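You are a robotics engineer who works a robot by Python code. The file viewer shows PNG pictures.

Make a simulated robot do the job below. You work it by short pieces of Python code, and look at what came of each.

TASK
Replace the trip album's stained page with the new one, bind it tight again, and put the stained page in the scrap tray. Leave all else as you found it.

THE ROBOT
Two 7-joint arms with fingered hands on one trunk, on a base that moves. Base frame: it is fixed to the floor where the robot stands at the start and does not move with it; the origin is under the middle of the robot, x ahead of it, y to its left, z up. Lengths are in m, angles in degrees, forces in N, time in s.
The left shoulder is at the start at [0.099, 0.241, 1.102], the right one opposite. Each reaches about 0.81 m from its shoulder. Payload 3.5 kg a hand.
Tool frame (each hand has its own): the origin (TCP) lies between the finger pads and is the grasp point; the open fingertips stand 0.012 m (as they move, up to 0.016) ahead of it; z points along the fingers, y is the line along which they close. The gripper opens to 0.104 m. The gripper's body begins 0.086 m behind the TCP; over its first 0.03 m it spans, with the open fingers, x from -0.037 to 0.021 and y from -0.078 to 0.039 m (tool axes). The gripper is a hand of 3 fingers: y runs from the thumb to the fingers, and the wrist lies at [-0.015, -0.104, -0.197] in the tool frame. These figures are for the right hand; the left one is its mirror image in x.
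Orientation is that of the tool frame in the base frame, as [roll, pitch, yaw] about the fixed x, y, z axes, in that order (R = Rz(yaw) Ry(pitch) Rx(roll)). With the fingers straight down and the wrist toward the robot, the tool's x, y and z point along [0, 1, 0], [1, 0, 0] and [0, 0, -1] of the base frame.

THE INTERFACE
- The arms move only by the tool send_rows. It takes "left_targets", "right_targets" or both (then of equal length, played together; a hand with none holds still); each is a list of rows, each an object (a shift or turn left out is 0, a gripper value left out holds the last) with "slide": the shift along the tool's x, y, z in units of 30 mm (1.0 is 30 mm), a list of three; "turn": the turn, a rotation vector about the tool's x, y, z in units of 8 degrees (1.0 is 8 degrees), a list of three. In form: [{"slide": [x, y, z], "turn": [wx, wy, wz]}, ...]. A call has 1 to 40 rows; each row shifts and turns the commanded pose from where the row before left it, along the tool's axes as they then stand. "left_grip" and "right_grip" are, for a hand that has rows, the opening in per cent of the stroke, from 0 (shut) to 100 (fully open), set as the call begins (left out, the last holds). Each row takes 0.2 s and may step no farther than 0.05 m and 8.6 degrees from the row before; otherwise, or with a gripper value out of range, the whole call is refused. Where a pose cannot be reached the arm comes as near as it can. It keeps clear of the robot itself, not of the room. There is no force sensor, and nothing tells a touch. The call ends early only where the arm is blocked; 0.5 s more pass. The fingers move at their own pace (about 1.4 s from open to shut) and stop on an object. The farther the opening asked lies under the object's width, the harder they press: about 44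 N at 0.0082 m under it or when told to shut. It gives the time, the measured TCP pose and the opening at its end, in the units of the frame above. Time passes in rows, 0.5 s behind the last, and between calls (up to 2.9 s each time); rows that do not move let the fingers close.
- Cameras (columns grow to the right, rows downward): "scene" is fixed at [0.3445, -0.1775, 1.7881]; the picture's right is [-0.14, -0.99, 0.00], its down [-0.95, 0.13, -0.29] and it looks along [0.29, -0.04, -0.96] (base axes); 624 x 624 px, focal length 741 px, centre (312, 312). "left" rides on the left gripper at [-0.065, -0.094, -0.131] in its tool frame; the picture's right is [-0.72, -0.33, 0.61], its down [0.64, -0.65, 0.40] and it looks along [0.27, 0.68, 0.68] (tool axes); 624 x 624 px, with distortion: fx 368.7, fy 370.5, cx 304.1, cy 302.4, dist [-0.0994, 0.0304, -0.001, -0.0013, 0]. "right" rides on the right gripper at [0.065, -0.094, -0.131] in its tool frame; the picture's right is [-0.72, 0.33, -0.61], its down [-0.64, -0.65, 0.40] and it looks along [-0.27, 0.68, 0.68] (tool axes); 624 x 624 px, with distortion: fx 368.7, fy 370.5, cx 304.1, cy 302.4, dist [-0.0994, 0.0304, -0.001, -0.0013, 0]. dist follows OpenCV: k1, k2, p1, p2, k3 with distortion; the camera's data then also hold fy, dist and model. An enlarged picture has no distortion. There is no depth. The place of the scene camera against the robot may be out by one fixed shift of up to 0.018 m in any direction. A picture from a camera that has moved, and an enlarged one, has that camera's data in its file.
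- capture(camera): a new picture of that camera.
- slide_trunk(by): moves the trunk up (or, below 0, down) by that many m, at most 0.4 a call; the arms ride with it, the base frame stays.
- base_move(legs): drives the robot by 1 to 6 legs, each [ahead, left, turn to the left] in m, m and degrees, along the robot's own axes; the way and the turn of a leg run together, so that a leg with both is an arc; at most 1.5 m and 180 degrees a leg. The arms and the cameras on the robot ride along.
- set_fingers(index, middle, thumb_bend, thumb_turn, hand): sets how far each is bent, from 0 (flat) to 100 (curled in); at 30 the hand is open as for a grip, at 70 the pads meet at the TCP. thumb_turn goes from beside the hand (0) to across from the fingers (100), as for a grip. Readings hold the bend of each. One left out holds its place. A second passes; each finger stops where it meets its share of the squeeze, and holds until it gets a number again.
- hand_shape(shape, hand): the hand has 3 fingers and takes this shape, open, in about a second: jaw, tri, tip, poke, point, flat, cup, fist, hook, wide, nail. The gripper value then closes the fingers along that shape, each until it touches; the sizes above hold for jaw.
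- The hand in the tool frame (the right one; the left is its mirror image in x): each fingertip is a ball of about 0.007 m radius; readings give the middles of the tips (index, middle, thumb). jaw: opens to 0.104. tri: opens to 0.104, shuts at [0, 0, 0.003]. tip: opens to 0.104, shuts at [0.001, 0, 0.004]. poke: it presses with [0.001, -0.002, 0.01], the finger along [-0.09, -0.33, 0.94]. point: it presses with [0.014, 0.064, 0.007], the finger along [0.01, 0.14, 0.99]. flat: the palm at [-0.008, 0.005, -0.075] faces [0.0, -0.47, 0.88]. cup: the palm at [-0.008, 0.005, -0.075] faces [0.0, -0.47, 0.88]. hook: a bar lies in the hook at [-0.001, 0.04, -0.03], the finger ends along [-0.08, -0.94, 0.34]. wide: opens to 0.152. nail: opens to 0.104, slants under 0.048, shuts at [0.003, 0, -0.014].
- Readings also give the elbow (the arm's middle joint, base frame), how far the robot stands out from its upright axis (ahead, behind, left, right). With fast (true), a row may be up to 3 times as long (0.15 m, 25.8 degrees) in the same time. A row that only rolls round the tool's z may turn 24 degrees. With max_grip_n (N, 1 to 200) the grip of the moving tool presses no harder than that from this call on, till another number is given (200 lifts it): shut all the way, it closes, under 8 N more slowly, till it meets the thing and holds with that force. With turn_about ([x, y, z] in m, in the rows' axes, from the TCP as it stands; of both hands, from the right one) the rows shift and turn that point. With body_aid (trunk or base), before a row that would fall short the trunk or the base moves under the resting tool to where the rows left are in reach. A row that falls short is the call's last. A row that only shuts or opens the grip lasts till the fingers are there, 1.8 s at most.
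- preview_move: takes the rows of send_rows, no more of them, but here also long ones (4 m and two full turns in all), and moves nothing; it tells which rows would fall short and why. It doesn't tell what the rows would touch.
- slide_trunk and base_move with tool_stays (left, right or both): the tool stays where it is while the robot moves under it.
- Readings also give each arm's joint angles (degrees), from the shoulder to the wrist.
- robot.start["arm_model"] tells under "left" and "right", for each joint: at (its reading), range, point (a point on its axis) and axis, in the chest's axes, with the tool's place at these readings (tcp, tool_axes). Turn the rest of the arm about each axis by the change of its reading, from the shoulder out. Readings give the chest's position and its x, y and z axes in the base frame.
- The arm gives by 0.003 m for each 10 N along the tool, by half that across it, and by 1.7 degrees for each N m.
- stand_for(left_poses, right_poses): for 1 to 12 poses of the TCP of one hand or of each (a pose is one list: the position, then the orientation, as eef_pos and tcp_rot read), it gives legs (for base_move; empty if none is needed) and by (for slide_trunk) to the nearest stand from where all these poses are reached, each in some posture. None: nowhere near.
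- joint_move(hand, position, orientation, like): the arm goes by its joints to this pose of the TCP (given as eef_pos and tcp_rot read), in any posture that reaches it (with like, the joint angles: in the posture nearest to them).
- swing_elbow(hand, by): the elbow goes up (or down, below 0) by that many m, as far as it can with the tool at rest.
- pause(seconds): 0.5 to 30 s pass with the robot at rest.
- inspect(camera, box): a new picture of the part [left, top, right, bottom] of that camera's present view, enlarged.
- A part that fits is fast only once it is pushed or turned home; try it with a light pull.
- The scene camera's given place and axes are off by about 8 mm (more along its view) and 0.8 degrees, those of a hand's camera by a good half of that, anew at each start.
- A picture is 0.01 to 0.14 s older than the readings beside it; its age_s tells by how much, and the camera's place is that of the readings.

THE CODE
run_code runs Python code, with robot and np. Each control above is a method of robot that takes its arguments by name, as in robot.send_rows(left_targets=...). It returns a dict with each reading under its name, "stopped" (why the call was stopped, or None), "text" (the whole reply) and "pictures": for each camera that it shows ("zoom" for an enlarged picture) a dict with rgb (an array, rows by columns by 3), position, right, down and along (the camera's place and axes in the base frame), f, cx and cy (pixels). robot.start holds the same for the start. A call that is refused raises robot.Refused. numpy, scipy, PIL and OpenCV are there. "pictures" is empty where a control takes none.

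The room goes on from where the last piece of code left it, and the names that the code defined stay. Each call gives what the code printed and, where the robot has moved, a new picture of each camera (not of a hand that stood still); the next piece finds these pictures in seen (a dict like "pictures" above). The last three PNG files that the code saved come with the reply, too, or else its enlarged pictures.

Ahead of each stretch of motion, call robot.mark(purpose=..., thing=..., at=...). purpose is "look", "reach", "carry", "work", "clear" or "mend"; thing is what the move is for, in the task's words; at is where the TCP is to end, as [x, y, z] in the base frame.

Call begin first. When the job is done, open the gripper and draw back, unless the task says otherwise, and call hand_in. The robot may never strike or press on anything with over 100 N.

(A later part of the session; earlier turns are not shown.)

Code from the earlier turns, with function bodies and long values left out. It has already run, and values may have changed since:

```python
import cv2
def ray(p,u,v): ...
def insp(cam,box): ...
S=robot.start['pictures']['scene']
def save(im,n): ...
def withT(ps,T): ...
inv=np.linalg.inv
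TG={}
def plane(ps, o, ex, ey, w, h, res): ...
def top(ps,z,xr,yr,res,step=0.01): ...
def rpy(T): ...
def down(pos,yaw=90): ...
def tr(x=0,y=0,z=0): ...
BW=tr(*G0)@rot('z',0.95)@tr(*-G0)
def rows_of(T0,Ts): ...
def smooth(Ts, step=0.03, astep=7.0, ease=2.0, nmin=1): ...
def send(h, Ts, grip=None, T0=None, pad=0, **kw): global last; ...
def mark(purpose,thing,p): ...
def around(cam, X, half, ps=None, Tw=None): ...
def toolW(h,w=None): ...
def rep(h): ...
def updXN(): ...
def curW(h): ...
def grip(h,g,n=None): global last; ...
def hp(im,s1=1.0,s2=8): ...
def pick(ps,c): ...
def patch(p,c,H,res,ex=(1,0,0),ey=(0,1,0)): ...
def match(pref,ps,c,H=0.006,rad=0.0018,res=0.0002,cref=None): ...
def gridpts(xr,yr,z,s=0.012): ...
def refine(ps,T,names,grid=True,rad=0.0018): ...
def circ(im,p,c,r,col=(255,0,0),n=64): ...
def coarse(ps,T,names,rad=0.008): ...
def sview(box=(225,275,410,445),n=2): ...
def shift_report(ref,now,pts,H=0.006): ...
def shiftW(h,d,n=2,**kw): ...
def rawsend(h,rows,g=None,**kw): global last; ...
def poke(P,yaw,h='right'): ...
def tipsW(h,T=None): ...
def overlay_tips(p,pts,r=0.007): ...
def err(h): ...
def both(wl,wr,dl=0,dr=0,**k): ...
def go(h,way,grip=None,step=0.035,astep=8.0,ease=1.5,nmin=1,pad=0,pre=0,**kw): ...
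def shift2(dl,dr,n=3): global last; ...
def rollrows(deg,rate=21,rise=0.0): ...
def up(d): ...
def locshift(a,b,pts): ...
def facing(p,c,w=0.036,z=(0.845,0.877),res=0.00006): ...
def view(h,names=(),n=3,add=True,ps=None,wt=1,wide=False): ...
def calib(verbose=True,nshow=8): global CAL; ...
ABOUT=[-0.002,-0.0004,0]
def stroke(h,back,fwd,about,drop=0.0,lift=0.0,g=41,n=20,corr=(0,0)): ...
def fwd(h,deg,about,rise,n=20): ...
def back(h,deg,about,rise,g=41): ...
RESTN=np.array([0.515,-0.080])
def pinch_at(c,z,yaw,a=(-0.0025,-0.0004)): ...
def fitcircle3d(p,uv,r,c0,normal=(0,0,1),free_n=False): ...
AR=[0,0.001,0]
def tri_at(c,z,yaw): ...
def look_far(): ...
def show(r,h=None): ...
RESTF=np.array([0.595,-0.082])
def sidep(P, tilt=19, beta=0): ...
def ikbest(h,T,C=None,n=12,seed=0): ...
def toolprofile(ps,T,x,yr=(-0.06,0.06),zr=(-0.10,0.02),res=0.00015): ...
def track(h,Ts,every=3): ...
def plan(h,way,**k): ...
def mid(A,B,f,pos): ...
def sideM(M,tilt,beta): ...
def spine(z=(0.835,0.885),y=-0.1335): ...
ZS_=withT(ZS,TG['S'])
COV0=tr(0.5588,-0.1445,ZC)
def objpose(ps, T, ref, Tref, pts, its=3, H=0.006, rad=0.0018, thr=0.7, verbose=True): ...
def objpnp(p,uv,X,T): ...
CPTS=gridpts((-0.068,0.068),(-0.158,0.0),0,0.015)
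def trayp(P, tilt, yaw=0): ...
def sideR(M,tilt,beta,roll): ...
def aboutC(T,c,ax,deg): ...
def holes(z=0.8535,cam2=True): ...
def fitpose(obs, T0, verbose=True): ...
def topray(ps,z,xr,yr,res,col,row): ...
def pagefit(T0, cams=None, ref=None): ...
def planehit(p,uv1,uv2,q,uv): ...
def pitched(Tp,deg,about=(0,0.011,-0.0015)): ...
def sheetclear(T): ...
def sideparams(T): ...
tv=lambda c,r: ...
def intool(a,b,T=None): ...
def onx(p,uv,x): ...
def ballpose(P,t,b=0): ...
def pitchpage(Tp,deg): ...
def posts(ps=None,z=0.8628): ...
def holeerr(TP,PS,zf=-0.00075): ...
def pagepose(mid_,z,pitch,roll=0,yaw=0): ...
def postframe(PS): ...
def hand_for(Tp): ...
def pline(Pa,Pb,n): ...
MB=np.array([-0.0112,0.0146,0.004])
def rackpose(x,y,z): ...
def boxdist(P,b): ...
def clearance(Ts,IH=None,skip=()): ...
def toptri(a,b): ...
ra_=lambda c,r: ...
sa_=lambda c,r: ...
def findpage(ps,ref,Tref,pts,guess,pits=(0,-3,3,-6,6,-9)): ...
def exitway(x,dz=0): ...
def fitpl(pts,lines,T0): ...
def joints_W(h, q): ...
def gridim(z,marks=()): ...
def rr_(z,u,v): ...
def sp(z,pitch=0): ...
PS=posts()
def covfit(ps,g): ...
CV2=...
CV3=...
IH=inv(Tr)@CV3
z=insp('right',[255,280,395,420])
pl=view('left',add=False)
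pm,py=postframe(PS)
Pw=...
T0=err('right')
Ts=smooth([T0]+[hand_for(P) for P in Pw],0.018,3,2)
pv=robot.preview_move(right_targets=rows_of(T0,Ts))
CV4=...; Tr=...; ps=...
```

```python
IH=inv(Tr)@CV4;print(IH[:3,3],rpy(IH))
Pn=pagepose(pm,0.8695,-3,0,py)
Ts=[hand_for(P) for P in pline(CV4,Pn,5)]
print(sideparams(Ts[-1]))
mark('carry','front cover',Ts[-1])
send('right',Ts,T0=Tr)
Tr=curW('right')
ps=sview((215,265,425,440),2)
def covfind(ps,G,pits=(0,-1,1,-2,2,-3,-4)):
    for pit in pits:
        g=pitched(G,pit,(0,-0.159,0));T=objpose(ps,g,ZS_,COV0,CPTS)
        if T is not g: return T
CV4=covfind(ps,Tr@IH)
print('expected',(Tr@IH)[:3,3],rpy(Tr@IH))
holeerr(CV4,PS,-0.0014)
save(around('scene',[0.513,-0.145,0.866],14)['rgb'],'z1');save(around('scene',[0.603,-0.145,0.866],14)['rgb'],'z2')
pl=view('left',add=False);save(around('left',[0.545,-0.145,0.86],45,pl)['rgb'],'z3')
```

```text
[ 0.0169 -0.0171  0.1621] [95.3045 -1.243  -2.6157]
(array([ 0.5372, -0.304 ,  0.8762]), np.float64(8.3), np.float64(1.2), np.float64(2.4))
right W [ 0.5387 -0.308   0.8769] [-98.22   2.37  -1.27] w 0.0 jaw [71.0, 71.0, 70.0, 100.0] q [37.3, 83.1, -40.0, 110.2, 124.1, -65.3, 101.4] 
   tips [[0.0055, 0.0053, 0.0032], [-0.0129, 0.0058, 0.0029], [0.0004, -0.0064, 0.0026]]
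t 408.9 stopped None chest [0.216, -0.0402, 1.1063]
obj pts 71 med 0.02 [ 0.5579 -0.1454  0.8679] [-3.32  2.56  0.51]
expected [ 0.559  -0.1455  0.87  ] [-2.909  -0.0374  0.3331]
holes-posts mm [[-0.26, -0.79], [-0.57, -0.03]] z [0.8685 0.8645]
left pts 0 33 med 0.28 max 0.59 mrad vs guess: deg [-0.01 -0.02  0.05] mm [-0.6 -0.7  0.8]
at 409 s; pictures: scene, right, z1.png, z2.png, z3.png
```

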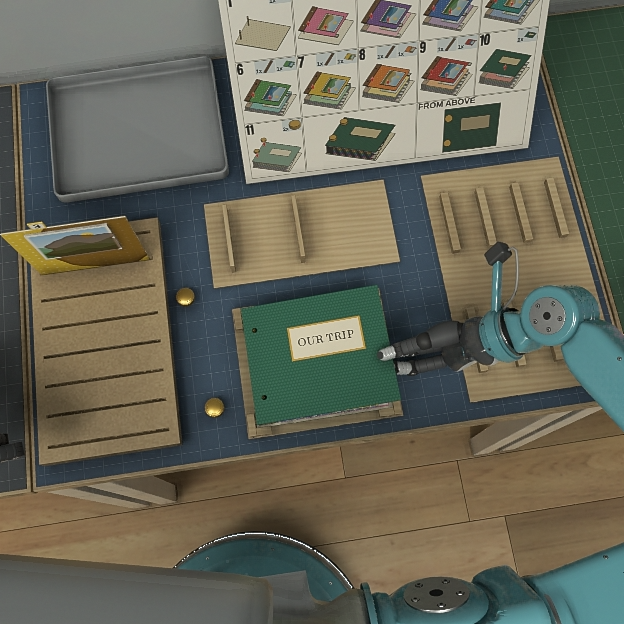

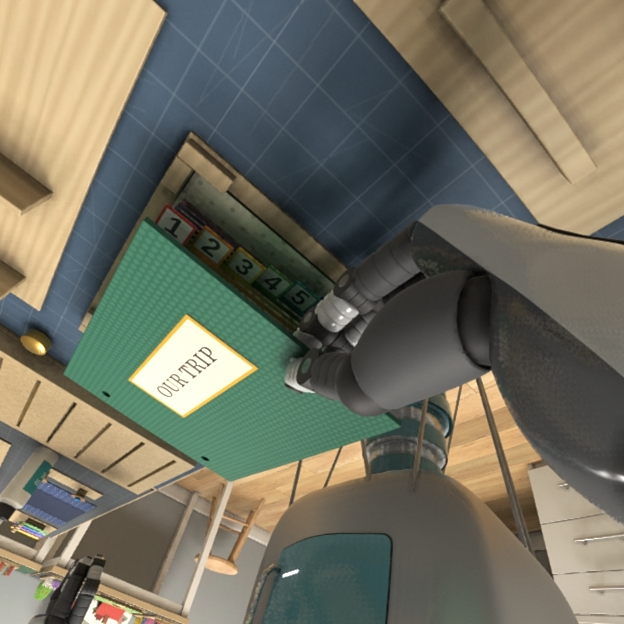

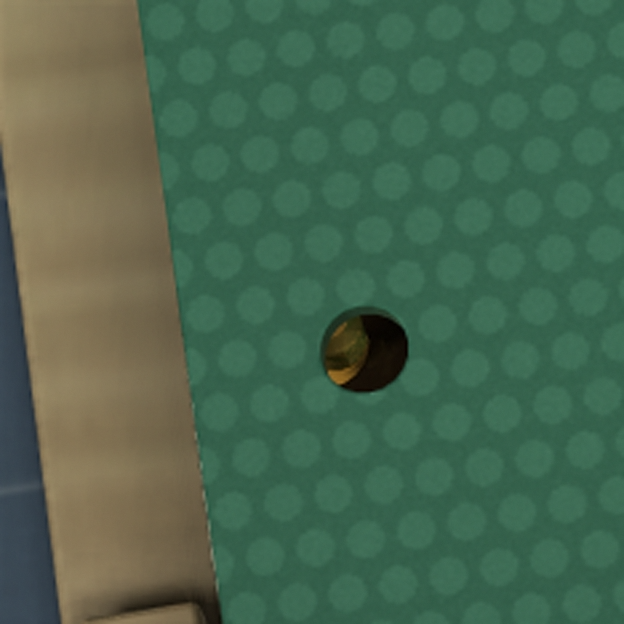

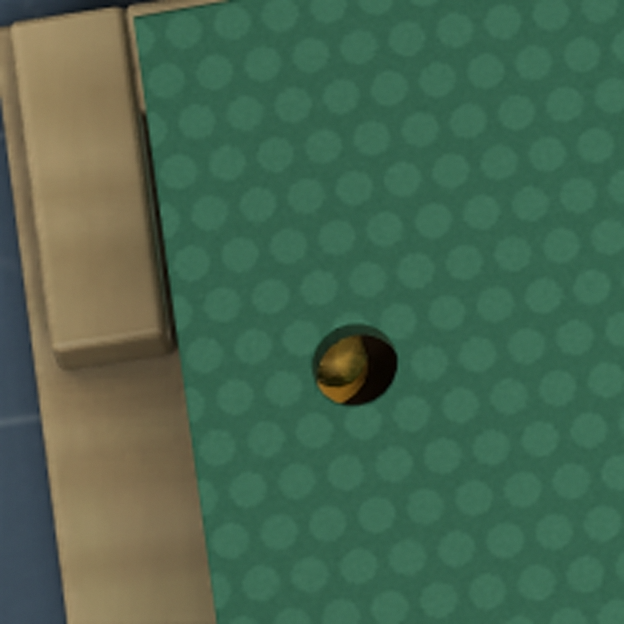

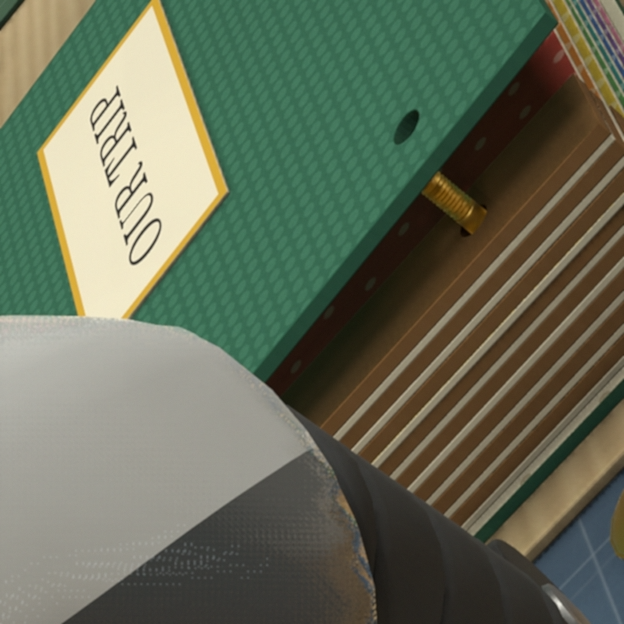

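```python
IH=inv(Tr)@CV4
P1=pagepose(pm,0.8668,-3.5,1.8,py);P2=pagepose(pm,0.8605,-5,1.0,py);P3=pagepose(pm,0.8562,-6.5,0.3,py)
Ts=[hand_for(P) for P in pline(CV4,P1,2)+pline(P1,P2,3)+pline(P2,P3,2)]
print(sideparams(Ts[-1]))
mark('carry','front cover',Ts[-1])
send('right',Ts,T0=Tr)
Tr=curW('right')
ps=sview((215,265,425,440),2)
CV5=covfind(ps,Tr@IH,(0,1,-1,2,3,4))
print('expected',(Tr@IH)[:3,3],rpy(Tr@IH))
holeerr(CV5,PS,-0.0014)
save(around('scene',[0.513,-0.145,0.86],14)['rgb'],'z1');save(around('scene',[0.603,-0.145,0.86],14)['rgb'],'z2')
pl=view('left',add=False);save(around('left',[0.545,-0.145,0.86],45,pl)['rgb'],'z3')
```

```text
(array([ 0.5375, -0.3034,  0.8727]), np.float64(11.3), np.float64(1.7), np.float64(0.0))
right W [ 0.5364 -0.3065  0.8732] [-101.53    0.06   -1.75] w 0.0 jaw [71.0, 70.0, 70.0, 100.0] q [37.1, 84.8, -40.1, 113.7, 120.4, -62.0, 103.9] 
   tips [[0.0055, 0.0053, 0.0032], [-0.0129, 0.0058, 0.0029], [0.0004, -0.0064, 0.0026]]
t 410.5 stopped None chest [0.2159, -0.0401, 1.1063]
obj pts 73 med 0.90 [ 0.5585 -0.1462  0.8462] [-11.11   0.38  -0.35]
expected [ 0.5572 -0.1449  0.8554] [-6.7052  0.3526  0.0153]
holes-posts mm [[0.32, -1.08], [0.09, -1.67]] z [0.8451 0.8445]
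left pts 0 31 med 0.31 max 0.62 mrad vs guess: deg [-0.01 -0.01  0.05] mm [-0.4 -0.8  0.7]
at 411 s; pictures: scene, right, z1.png, z2.png, z3.png
```

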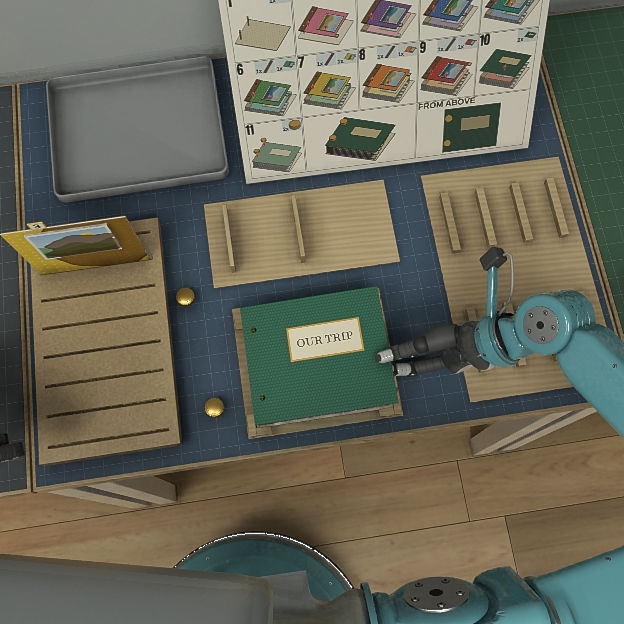

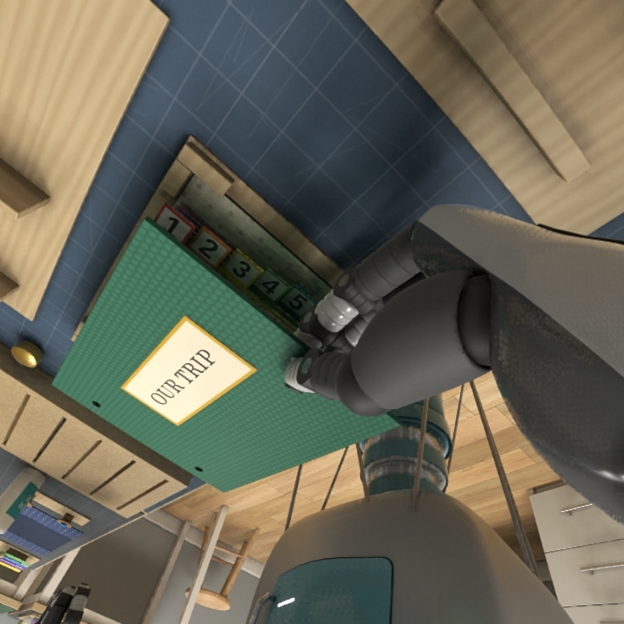

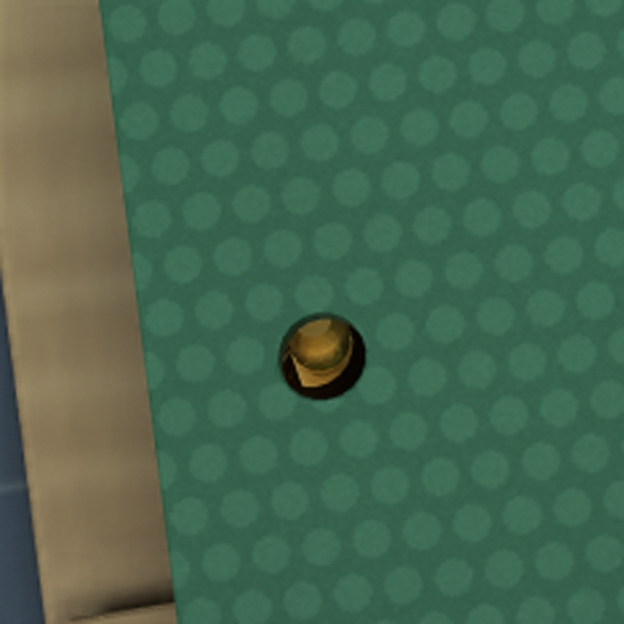

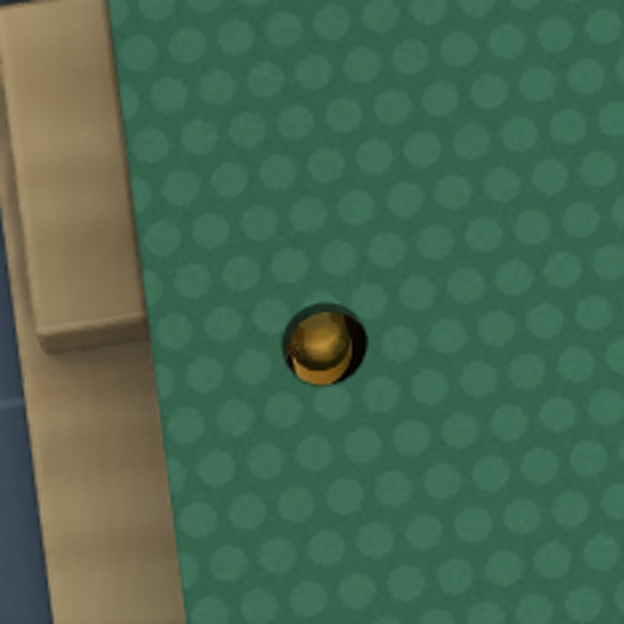

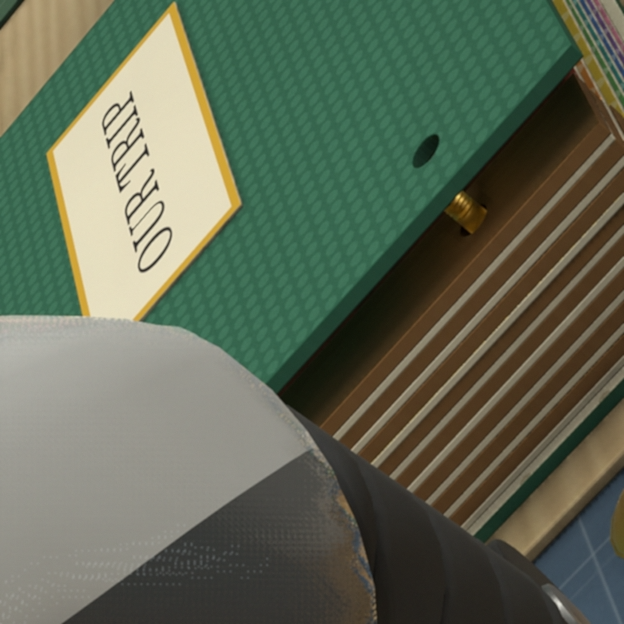

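```python
def covfind(ps,G,pits=(0,-1,1,-2,2,-3,3,-4,4),dys=(0,0.0015,-0.0015)):
    best=None
    import io,contextlib
    for dy in dys:
      for pit in pits:
        g=tr(0,dy,0)@pitched(G,pit,(0,-0.159,0));f=io.StringIO()
        with contextlib.redirect_stdout(f): T=objpose(ps,g,ZS_,COV0,CPTS)
        s=f.getvalue()
        if T is not g:
            med=float(s.split('med')[1].split()[0])
            if med<0.1: print(s,end='');return T
    print('no good fit')
CV5=covfind(ps,Tr@IH,(3,4,2,1))
holeerr(CV5,PS,-0.0014);print(rpy(inv(Tr)@CV5),(inv(Tr)@CV5)[:3,3])
save(around('left',[0.513,-0.145,0.86],20,pl)['rgb'],'z3')
```

```text
obj pts 71 med 0.02 [ 0.5586 -0.1438  0.8655] [-3.05  0.07 -0.24]
holes-posts mm [[0.48, 1.45], [0.26, 1.04]] z [0.8642 0.8641]
[98.4888 -1.4827 -0.3005] [ 0.0173 -0.0252  0.1616]
at 411 s; pictures: z3.png
```

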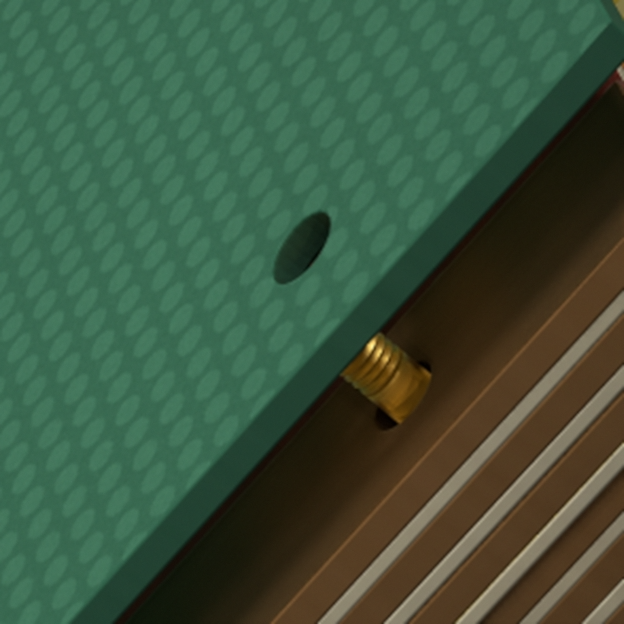

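```python
ims=[]
for k,c in enumerate(PS):
    p=around('scene',np.r_[c,0.863],8)
    row=[]
    for zz in (0.8655,0.8628):
        im=plane([p],[c[0]+0.006,c[1]+0.006,zz],[0,-1,0],[-1,0,0],0.012,0.012,0.00003)
        im=np.clip(im.astype(float)*1.8,0,255).astype(np.uint8).copy()
        n=im.shape[0]//2
        cv2.drawMarker(im,(n,n),(255,0,255),cv2.MARKER_CROSS,14,1)
        cv2.circle(im,(n,n),int(0.0035/0.00003) if zz>0.864 else int(0.0014/0.00003),(255,0,255),1)
        row.append(im)
    ims.append(np.hstack(row))
save(np.vstack(ims[::-1]),'z1')
```

```text
at 411 s; pictures: z1.png
```

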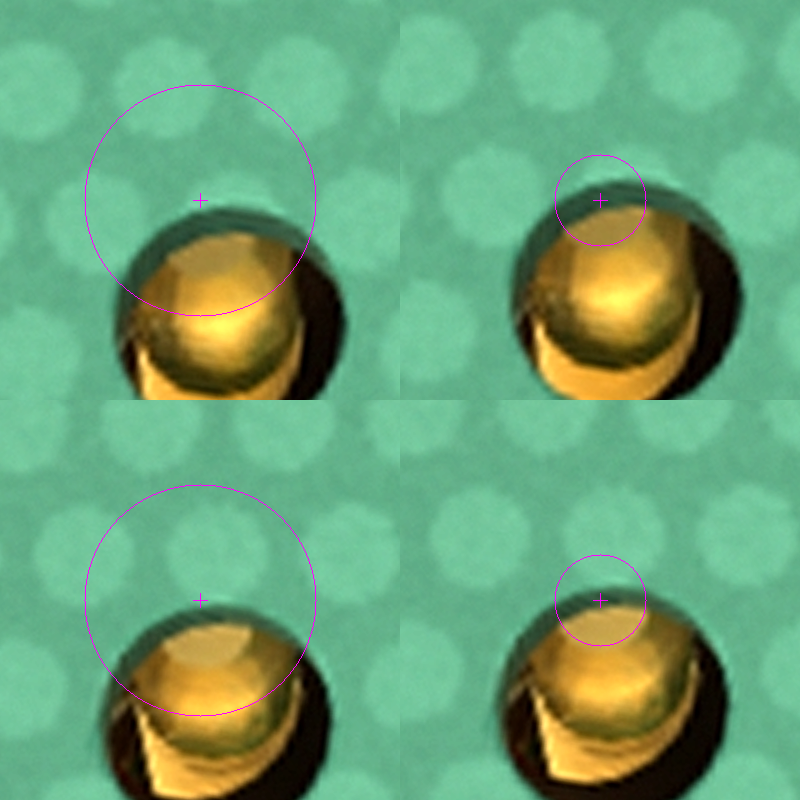

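```python
CV5=covfind(ps,tr(-0.004,-0.002,0)@CV5,(0,))
holeerr(CV5,PS,0)
def holecheck(T,name='z1'):
    ims=[]
    for k,sx in ((1,0.045),(0,-0.045)):
        c=(T@np.r_[sx,0,0,1])[:3];p=around('scene',c,9)
        im=plane([p],[c[0]+0.007,c[1]+0.007,c[2]],[0,-1,0],[-1,0,0],0.014,0.014,0.00004)
        im=np.clip(im.astype(float)*1.7,0,255).astype(np.uint8).copy();n=im.shape[0]//2
        cv2.circle(im,(n,n),int(0.0035/0.00004),(255,0,255),1);ims.append(im)
    save(np.hstack(ims),name)
holecheck(CV5)
print((inv(Tr)@CV5)[:3,3],rpy(inv(Tr)@CV5))
```

```text
obj pts 91 med 0.02 [ 0.5546 -0.1457  0.8656] [-3.02  0.   -0.23]
holes-posts mm [[-3.52, -0.45], [-3.74, -0.85]] z [0.8656 0.8656]
[ 0.0134 -0.0248  0.1595] [98.5142 -1.4813 -0.3666]
at 411 s; pictures: z1.png
```

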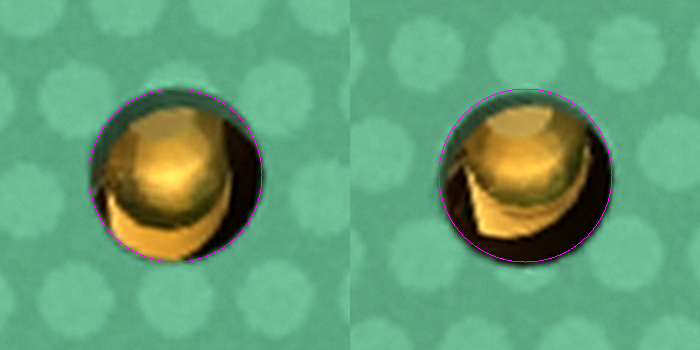

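```python
def covfind(ps,G,pits=(0,-1,1,-2,2,-3,3,-4,4),sh=((0,0),(0.002,0),(-0.002,0),(0,0.002),(0,-0.002),(0.004,0.002),(-0.004,-0.002))):
    import io,contextlib
    for dx,dy in sh:
      for pit in pits:
        g=tr(dx,dy,0)@pitched(G,pit,(0,-0.159,0));f=io.StringIO()
        with contextlib.redirect_stdout(f): T=objpose(ps,g,ZS_,COV0,CPTS)
        s=f.getvalue()
        if T is not g:
            med=float(s.split('med')[1].split()[0]);n=int(s.split('pts')[1].split()[0])
            if med<0.1 and n>=84: print(s,end='');return T
    print('no good fit')
IH=inv(Tr)@CV5
c=Tr[:3,3]
A=aboutC(Tr,c,'x',1.2);A=tr(0.0005,0,0.0015)@A
B=aboutC(Tr,c,'x',2.0);B=tr(0.0036,0.0005,0.002)@B
Ts=[A,tr(0.002,0.0003,0.002)@aboutC(Tr,c,'x',2.0),B]
print((B@IH)[:3,3])
mark('mend','front cover',B)
send('right',Ts,T0=Tr)
Tr=curW('right')
ps=sview((215,265,425,440),2)
CV6=covfind(ps,Tr@IH,(0,-1,-2,-3,-4,1))
print('expected',(Tr@IH)[:3,3],rpy(Tr@IH))
holeerr(CV6,PS,-0.0014);holecheck(CV6)
pl=view('left',add=False);save(around('left',[0.53,-0.145,0.86],35,pl)['rgb'],'z3')
```

```text
[ 0.5582 -0.1451  0.8732]
right W [ 0.5392 -0.3059  0.8752] [-99.43   0.2   -1.86] w 0.0 jaw [71.0, 71.0, 70.0, 100.0] q [36.9, 84.0, -39.9, 112.1, 122.3, -62.4, 101.9] 
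   tips [[0.0059, 0.0051, 0.0042], [-0.012, 0.0053, 0.0028], [0.0004, -0.0064, 0.0026]]
t 411.5 stopped None chest [0.216, -0.0401, 1.1063]
obj pts 91 med 0.03 [ 0.5573 -0.1454  0.8609] [-5.29  2.05  0.04]
expected [ 0.5578 -0.145   0.8736] [-0.9169  0.0842 -0.3369]
holes-posts mm [[-0.84, -0.45], [-1.12, -0.43]] z [0.8611 0.8579]
left pts 0 33 med 0.25 max 0.59 mrad vs guess: deg [-0.01 -0.02  0.04] mm [-0.5 -0.9  0.7]
at 412 s; pictures: scene, right, z1.png, z3.png
```

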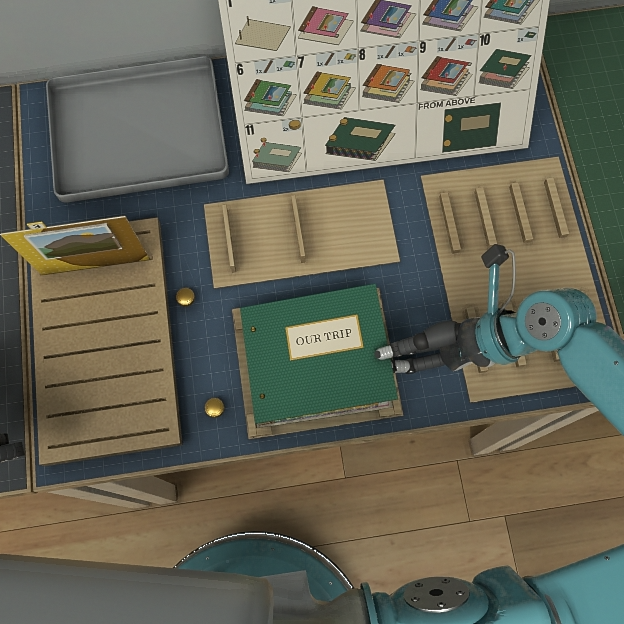

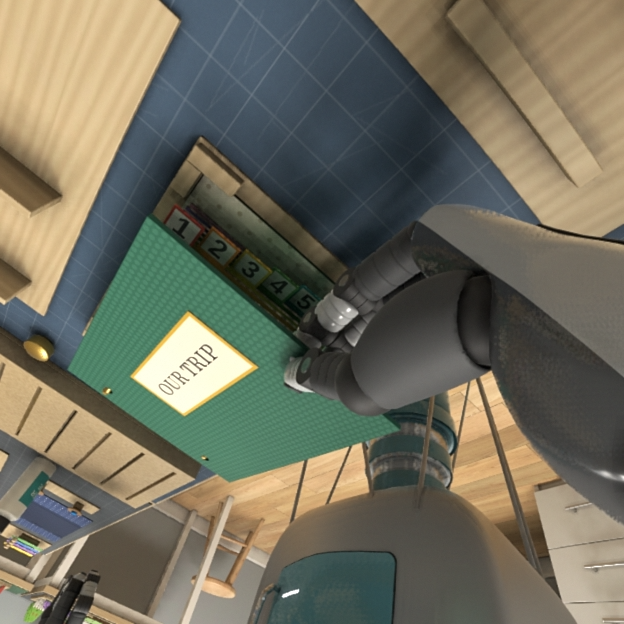

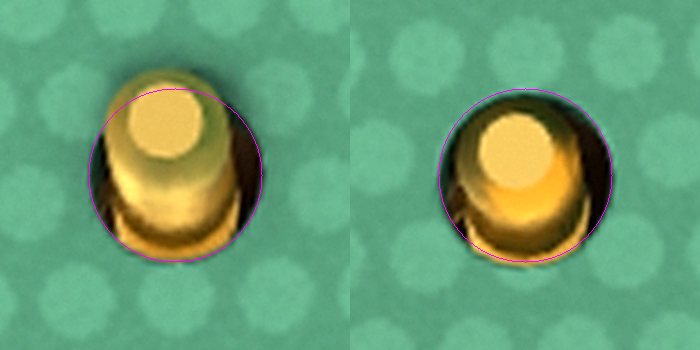

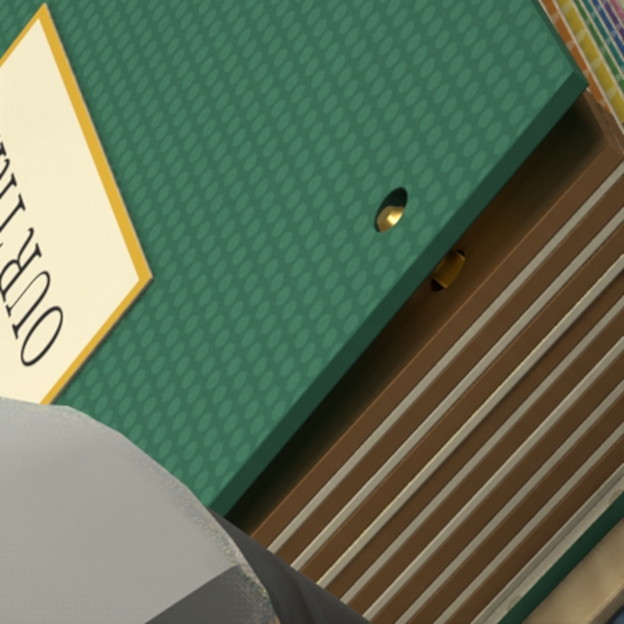

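```python
IH=inv(Tr)@CV6
P3=pagepose(pm,0.8553,-6.3,1.0,py)
B=hand_for(P3);print(sideparams(B))
B2=aboutC(B,B[:3,3]+[0,0.0035,0],'x',-3.0);print(sideparams(B2))
Ts=smooth([Tr,B,B2],0.003,1.6,0.5);print(len(Ts))
mark('carry','front cover',Ts[-1])
send('right',Ts,T0=Tr)
Tr=curW('right')
ps=sview((215,265,425,440),2)
CV6=covfind(ps,pagepose(pm,0.8558,-6.3,0,py),(0,0.7,-0.7,1.5,-1.5))
holeerr(CV6,PS,-0.0014);holecheck(CV6)
print([ (inv(CV6)@np.r_[t,1])[:3].round(4) for t in tipsW('right',Tr)])
pl=view('left',add=False);save(around('left',[0.53,-0.145,0.86],35,pl)['rgb'],'z3')
```

```text
(array([ 0.54  , -0.3018,  0.8715]), np.float64(10.4), np.float64(2.0), np.float64(-0.9))
(array([ 0.54  , -0.3019,  0.8715]), np.float64(13.4), np.float64(2.0), np.float64(-1.0))
4
right W [ 0.5409 -0.3068  0.8725] [-103.19   -1.19   -1.76] w 0.0 jaw [70.0, 71.0, 70.0, 100.0] q [37.8, 84.2, -39.8, 114.2, 117.7, -62.0, 105.4] 
   tips [[0.0059, 0.0051, 0.0042], [-0.012, 0.0053, 0.0028], [0.0004, -0.0064, 0.0026]]
t 412.9 stopped None chest [0.216, -0.0401, 1.1063]
obj pts 91 med 0.03 [ 0.5581 -0.1457  0.8564] [-6.02  0.85  0.28]
holes-posts mm [[-0.06, -1.01], [-0.29, -0.62]] z [0.8556 0.8543]
[array([-0.012 , -0.1584, -0.0065]), array([-0.03  , -0.1591, -0.0071]), array([-0.0179, -0.1583,  0.0049])]
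left pts 0 32 med 0.26 max 0.61 mrad vs guess: deg [-0.01 -0.02  0.05] mm [-0.5 -0.8  0.8]
at 413 s; pictures: scene, right, z1.png, z3.png
```

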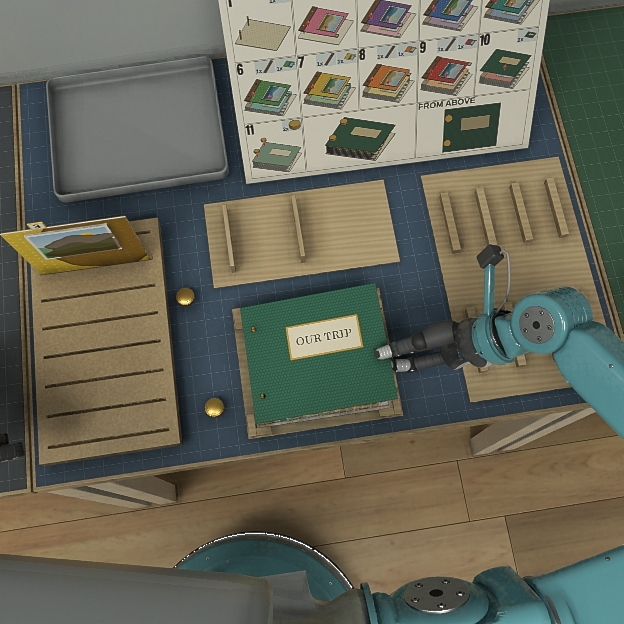

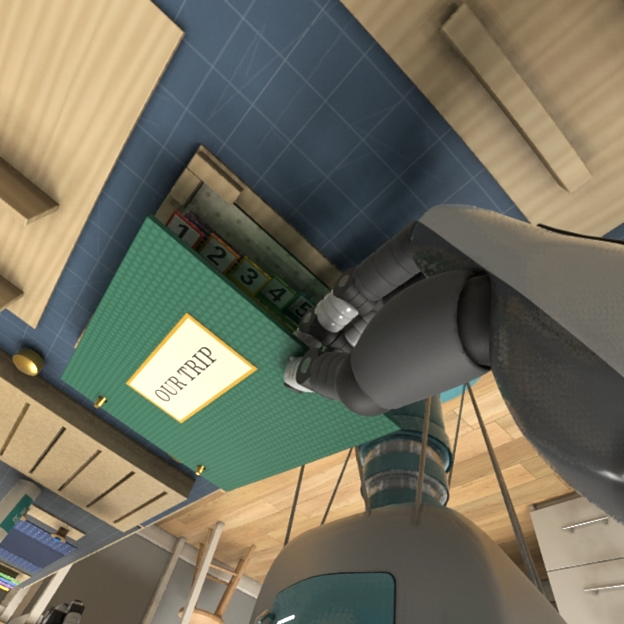

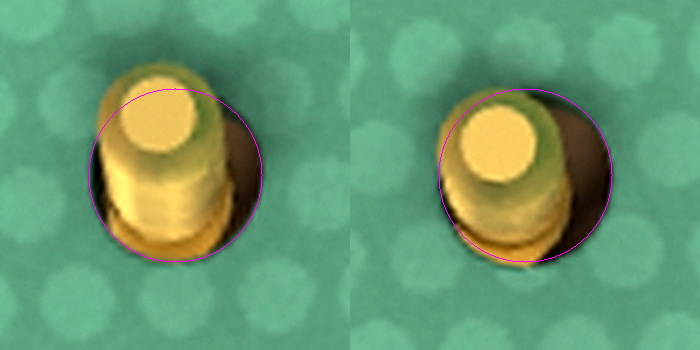

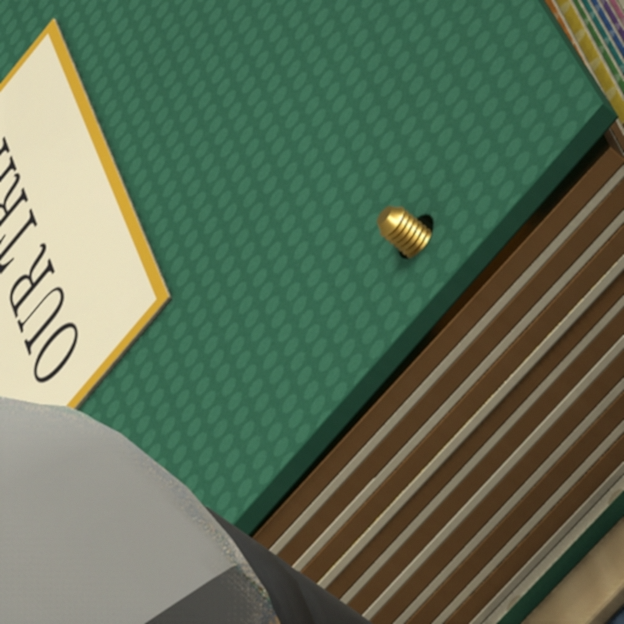

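```python
print(AR,ABOUT,RESTN,RESTF)
b0=(Tr@np.r_[MB,1])[:3];print(b0)
x=b0[0]
ex=[ballpose([x,-0.3045,0.8535],22,1),ballpose([x,-0.3055,0.8485],30,0),ballpose([x,-0.311,0.8460],35,0),ballpose([x,-0.322,0.8465],36,0)]
seg1=smooth([Tr]+ex,0.006,4,1)
HF=tri_at(RESTF[:2],0.868,150)
A=seg1[-1]
w=[ballpose([x+0.002,-0.334,0.856],39,0),mid(A,down([0,0,0],60),0.35,[0.55,-0.315,0.895]),down([0.572,-0.215,0.915],65),down([0.590,-0.115,0.897],125),HF]
seg2=smooth([A]+w,0.03,8,2);print(len(seg1),len(seg2))
print(track('right',seg1+seg2))
print(robot.preview_move(right_targets=rows_of(Tr,seg1+seg2))['text'][:300])
save(ps[0]['rgb'],'z1')
```

```text
[0, 0.001, 0] [-0.002, -0.0004, 0] [ 0.515 -0.08 ] [ 0.595 -0.082]
[ 0.53   -0.3059  0.8571]
9 24
0 [ 0.541 -0.306  0.872] [ 38.  84. -39. 115. 115. -63. 108.] 0.0 29
3 [ 0.541 -0.302  0.866] [ 51.  81. -47. 119. 102. -71. 121.] 0.0 25
6 [ 0.541 -0.308  0.86 ] [ 67.  79. -62. 122.  95. -76. 129.] 0.0 22
9 [ 0.542 -0.324  0.866] [ 74.  81. -67. 121.  95. -78. 128.] 0.0 23
12 [ 0.548 -0.32   0.891] [ 90.  76. -77. 126.  87. -86. 124.] 0.0 18
15 [ 0.556 -0.294  0.904] [105.  68. -90. 133.  77. -91. 121.] 0.0 11
18 [ 0.566 -0.246  0.913] [ 116.   52. -102.  137.   68.  -94.  122.] 0.0 7
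21 [ 0.575 -0.201  0.915] [ 118.   42. -106.  139.   59.  -93.  114.] 0.0 5
24 [ 0.582 -0.161  0.91 ] [109.  43. -97. 137.  53. -84.  90.] 0.0 7
27 [ 0.589 -0.124  0.9  ] [ 98.  43. -88. 131.  54. -73.  63.] 0.0 13
30 [ 0.593 -0.092  0.879] [ 88.  40. -81. 123.  62. -63.  32.] 0.0 21
32 [ 0.594 -0.083  0.868] [ 84.  39. -78. 119.  66. -62.  20.] 0.0 25
5.396760525526844
every row is in reach
right fingertips at the last pose, as now bent (base frame): [[0.596, -0.073, 0.853], [0.612, -0.082, 0.854], [0.596, -0.085, 0.855]]
at 413 s; pictures: scene, z1.png
```

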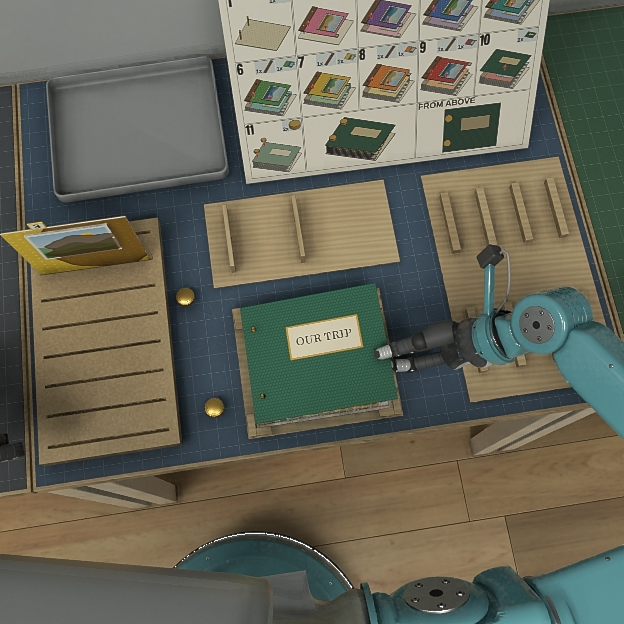

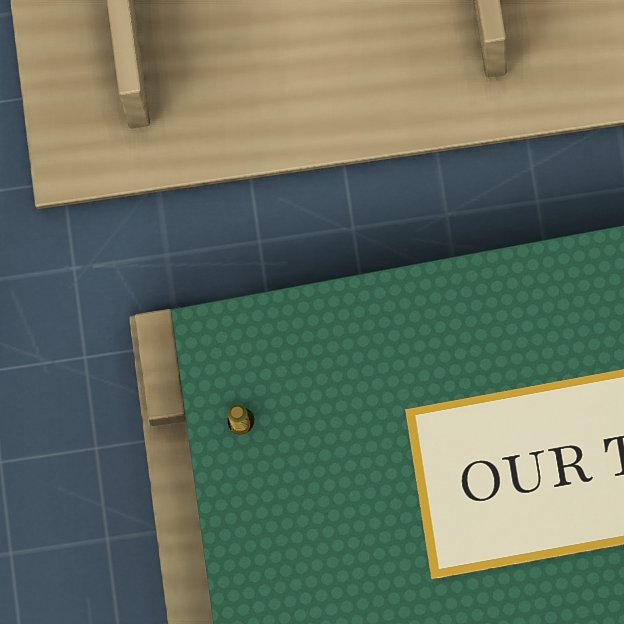

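```python
mark('clear','front cover',seg1[-1])
grip('right',14,20)
Tr=curW('right');seg1=smooth([Tr]+ex,0.006,4,1)
send('right',seg1,T0=Tr)
ps=sview((215,265,425,440),2)
CV7=covfind(ps,pagepose(pm,0.8543,0,0,py),(0,0.7,-0.7,1.5,-1.5))
holeerr(CV7,PS,-0.0014);PS=posts();print(PS)
pl=view('left',add=False);save(around('left',[0.53,-0.18,0.85],60,pl)['rgb'],'z3')
A=err('right')
w=[ballpose([x+0.002,-0.334,0.856],39,0),mid(A,HF,0.17,[0.55,-0.318,0.892]),mid(A,HF,0.52,[0.572,-0.215,0.912]),mid(A,HF,0.87,[0.590,-0.115,0.897]),HF]
seg2=smooth([A]+w,0.03,8,2);print(len(seg2));print(track('right',seg2))
print(robot.preview_move(right_targets=rows_of(A,seg2))['text'][:300])
```

```text
right W [ 0.5408 -0.3068  0.8722] [-103.23   -1.15   -1.76] w 0.0146 jaw [64.0, 64.0, 64.0, 100.0] q [37.8, 84.2, -39.8, 114.2, 117.6, -62.1, 105.4] 
   tips [[0.0064, 0.0157, 0.0037], [-0.0107, 0.0142, 0.0043], [0.0009, -0.0151, 0.0037]]
t 414.0 stopped None chest [0.2159, -0.0401, 1.1063]
right W [ 0.5399 -0.3142  0.8616] [-125.92    0.13    0.01] w 0.0151 jaw [64.0, 64.0, 64.0, 100.0] q [49.0, 76.9, -40.7, 121.7, 92.5, -81.8, 128.1] 
   tips [[0.0064, 0.0157, 0.0037], [-0.0107, 0.0142, 0.0043], [0.0009, -0.0151, 0.0037]]
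t 416.1 stopped None chest [0.2158, -0.0401, 1.1063]
obj pts 91 med 0.02 [ 0.5582 -0.146   0.8543] [0.05 0.02 0.12]
holes-posts mm [[0.05, -0.99], [-0.18, -0.85]] z [0.8529 0.8529]
[[ 0.5133 -0.1451]
 [ 0.6035 -0.1451]]
left pts 0 30 med 0.26 max 0.56 mrad vs guess: deg [-0.02  0.01  0.04] mm [-0.2 -0.9  0.8]
22
0 [ 0.542 -0.323  0.866] [ 59.  79. -51. 122.  94. -81. 128.] 0.0 22
3 [ 0.548 -0.322  0.888] [ 76.  80. -65. 121.  94. -79. 110.] 0.0 23
6 [ 0.556 -0.296  0.901] [ 84.  76. -71. 123.  91. -77.  94.] 0.0 21
9 [ 0.567 -0.243  0.91 ] [ 90.  68. -76. 125.  86. -74.  82.] 0.0 19
12 [ 0.576 -0.195  0.911] [ 93.  59. -78. 125.  80. -71.  69.] 0.0 19
15 [ 0.584 -0.15   0.906] [ 92.  51. -79. 124.  75. -68.  53.] 0.0 20
18 [ 0.591 -0.108  0.894] [ 90.  43. -79. 121.  70. -64.  34.] 0.0 23
21 [ 0.594 -0.083  0.868] [ 84.  38. -78. 119.  66. -62.  19.] 0.0 25
18.755238614973507
every row is in reach
right fingertips at the last pose, as now bent (base frame): [[0.602, -0.067, 0.852], [0.617, -0.075, 0.852], [0.593, -0.096, 0.853]]
at 416 s; pictures: scene, right, z3.png
```

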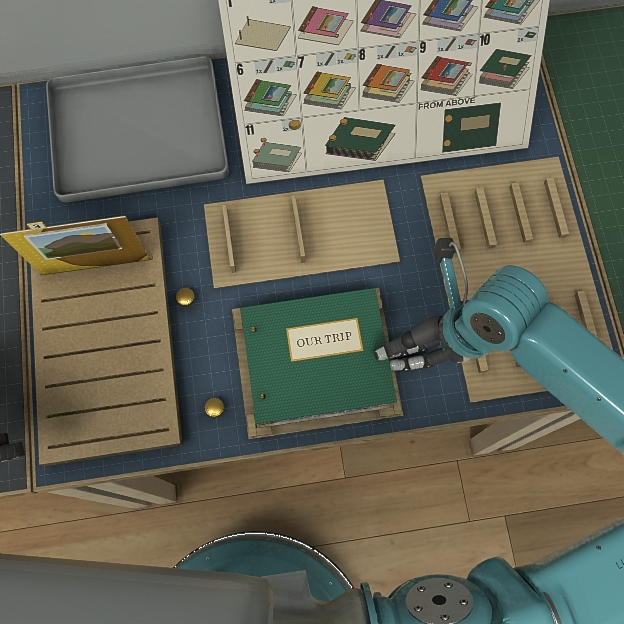

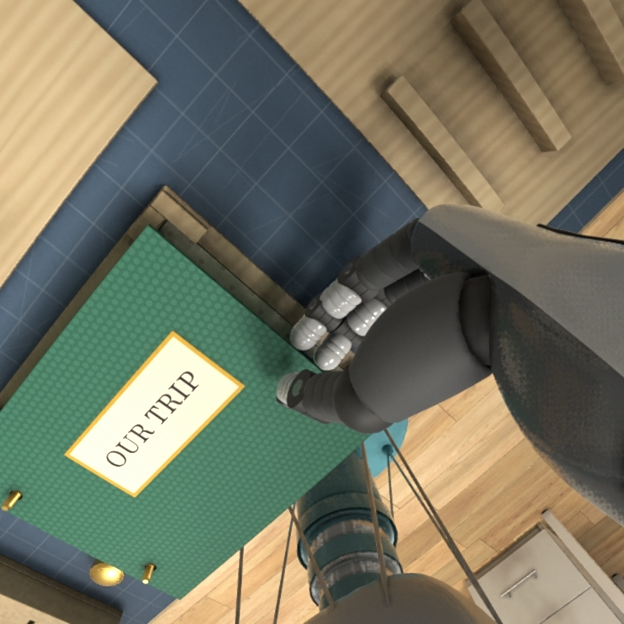

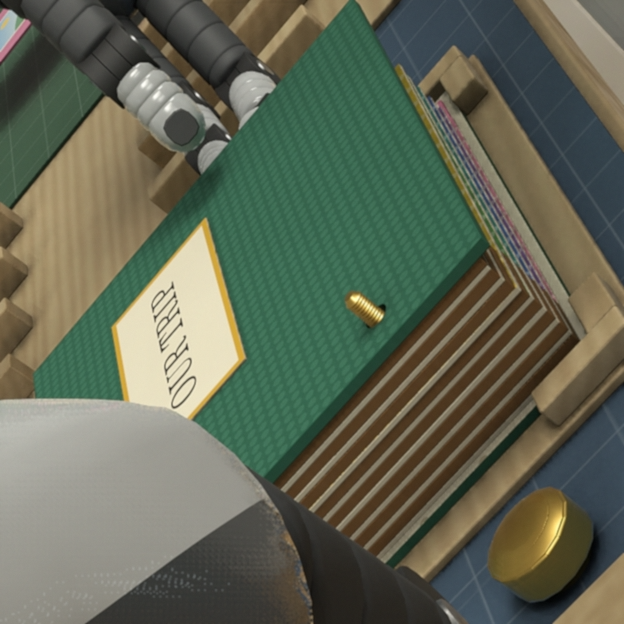

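```python
def capfit(c,z,r=0.0125,name=None,cam='scene',ps_=None):
    p=around(cam,np.r_[c[:2],z],16,ps_);res=0.00006;h=0.018
    im=plane([p],[c[0]+h,c[1]+h,z],[0,-1,0],[-1,0,0],2*h,2*h,res).copy()
    n=im.shape[0]//2;cv2.circle(im,(n,n),int(r/res),(255,0,255),1);cv2.drawMarker(im,(n,n),(255,0,255),cv2.MARKER_CROSS,14,1)
    return im
save(np.hstack([capfit([0.594,-0.082],0.8243),capfit([0.5145,-0.080],0.8243)]),'z1')
```

```text
at 416 s; pictures: z1.png
```

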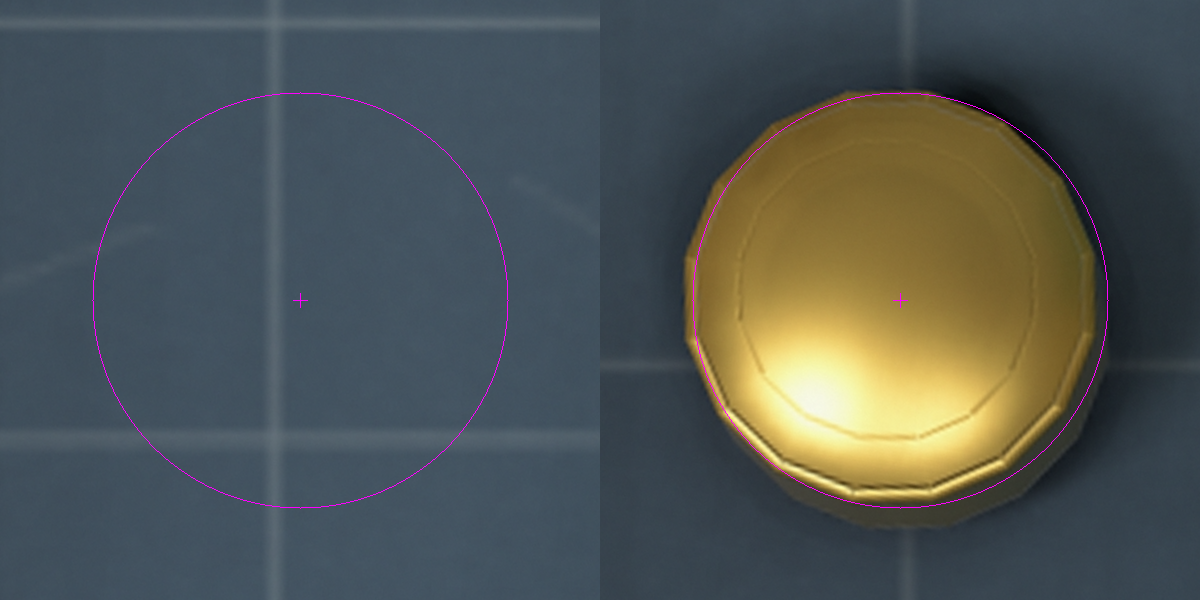

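```python
Sfull=withT(S,TG['S'])
o,d=ray(Sfull,185,296.5);X=o+d*(0.8243-o[2])/d[2];print(X)
save(np.hstack([capfit(X,0.8243),capfit([0.5149,-0.0793],0.8243)]),'z1')
pl=view('left',add=False)
save(around('scene',X,50)['rgb'],'z2')
```

```text
[ 0.6737 -0.0568  0.8243]
left pts 0 29 med 0.29 max 0.56 mrad vs guess: deg [-0.02  0.02  0.04] mm [-0.2 -1.   0.9]
at 416 s; pictures: z1.png, z2.png
```

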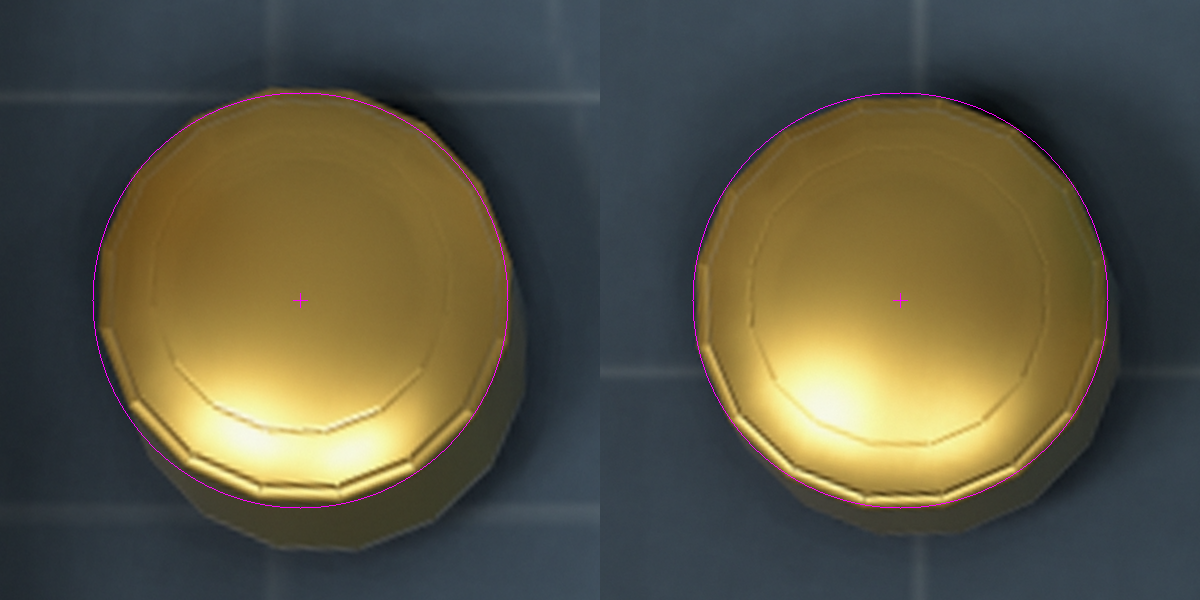

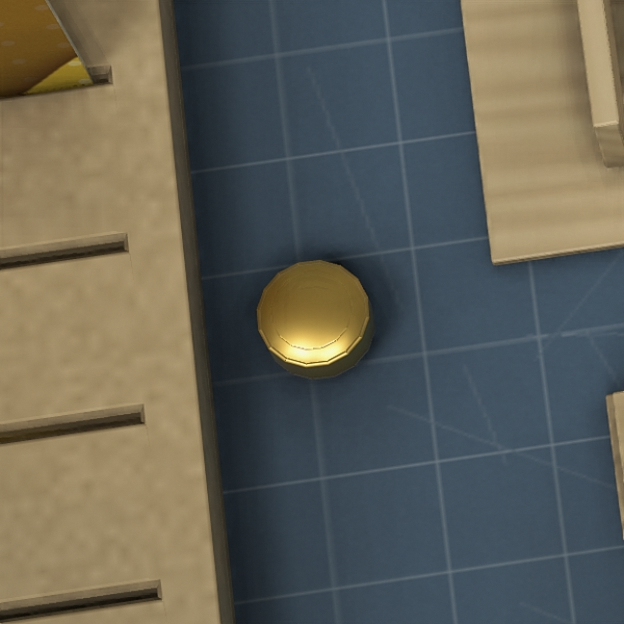

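```python
import glob,os,re
fs=glob.glob('*.png');print(len(fs),sorted(fs)[:10],os.getcwd())
sc=sorted([f for f in fs if 'scene' in f],key=lambda f:int(re.findall(r'\d+',f)[0]) if re.findall(r'\d+',f) else 0);print(len(sc),sc[:5],sc[-5:])
```

```text
3 ['z1.png', 'z2.png', 'z3.png'] /workdir/runs/start0
0 [] []
at 416 s; pictures: none, as the robot has not moved
```

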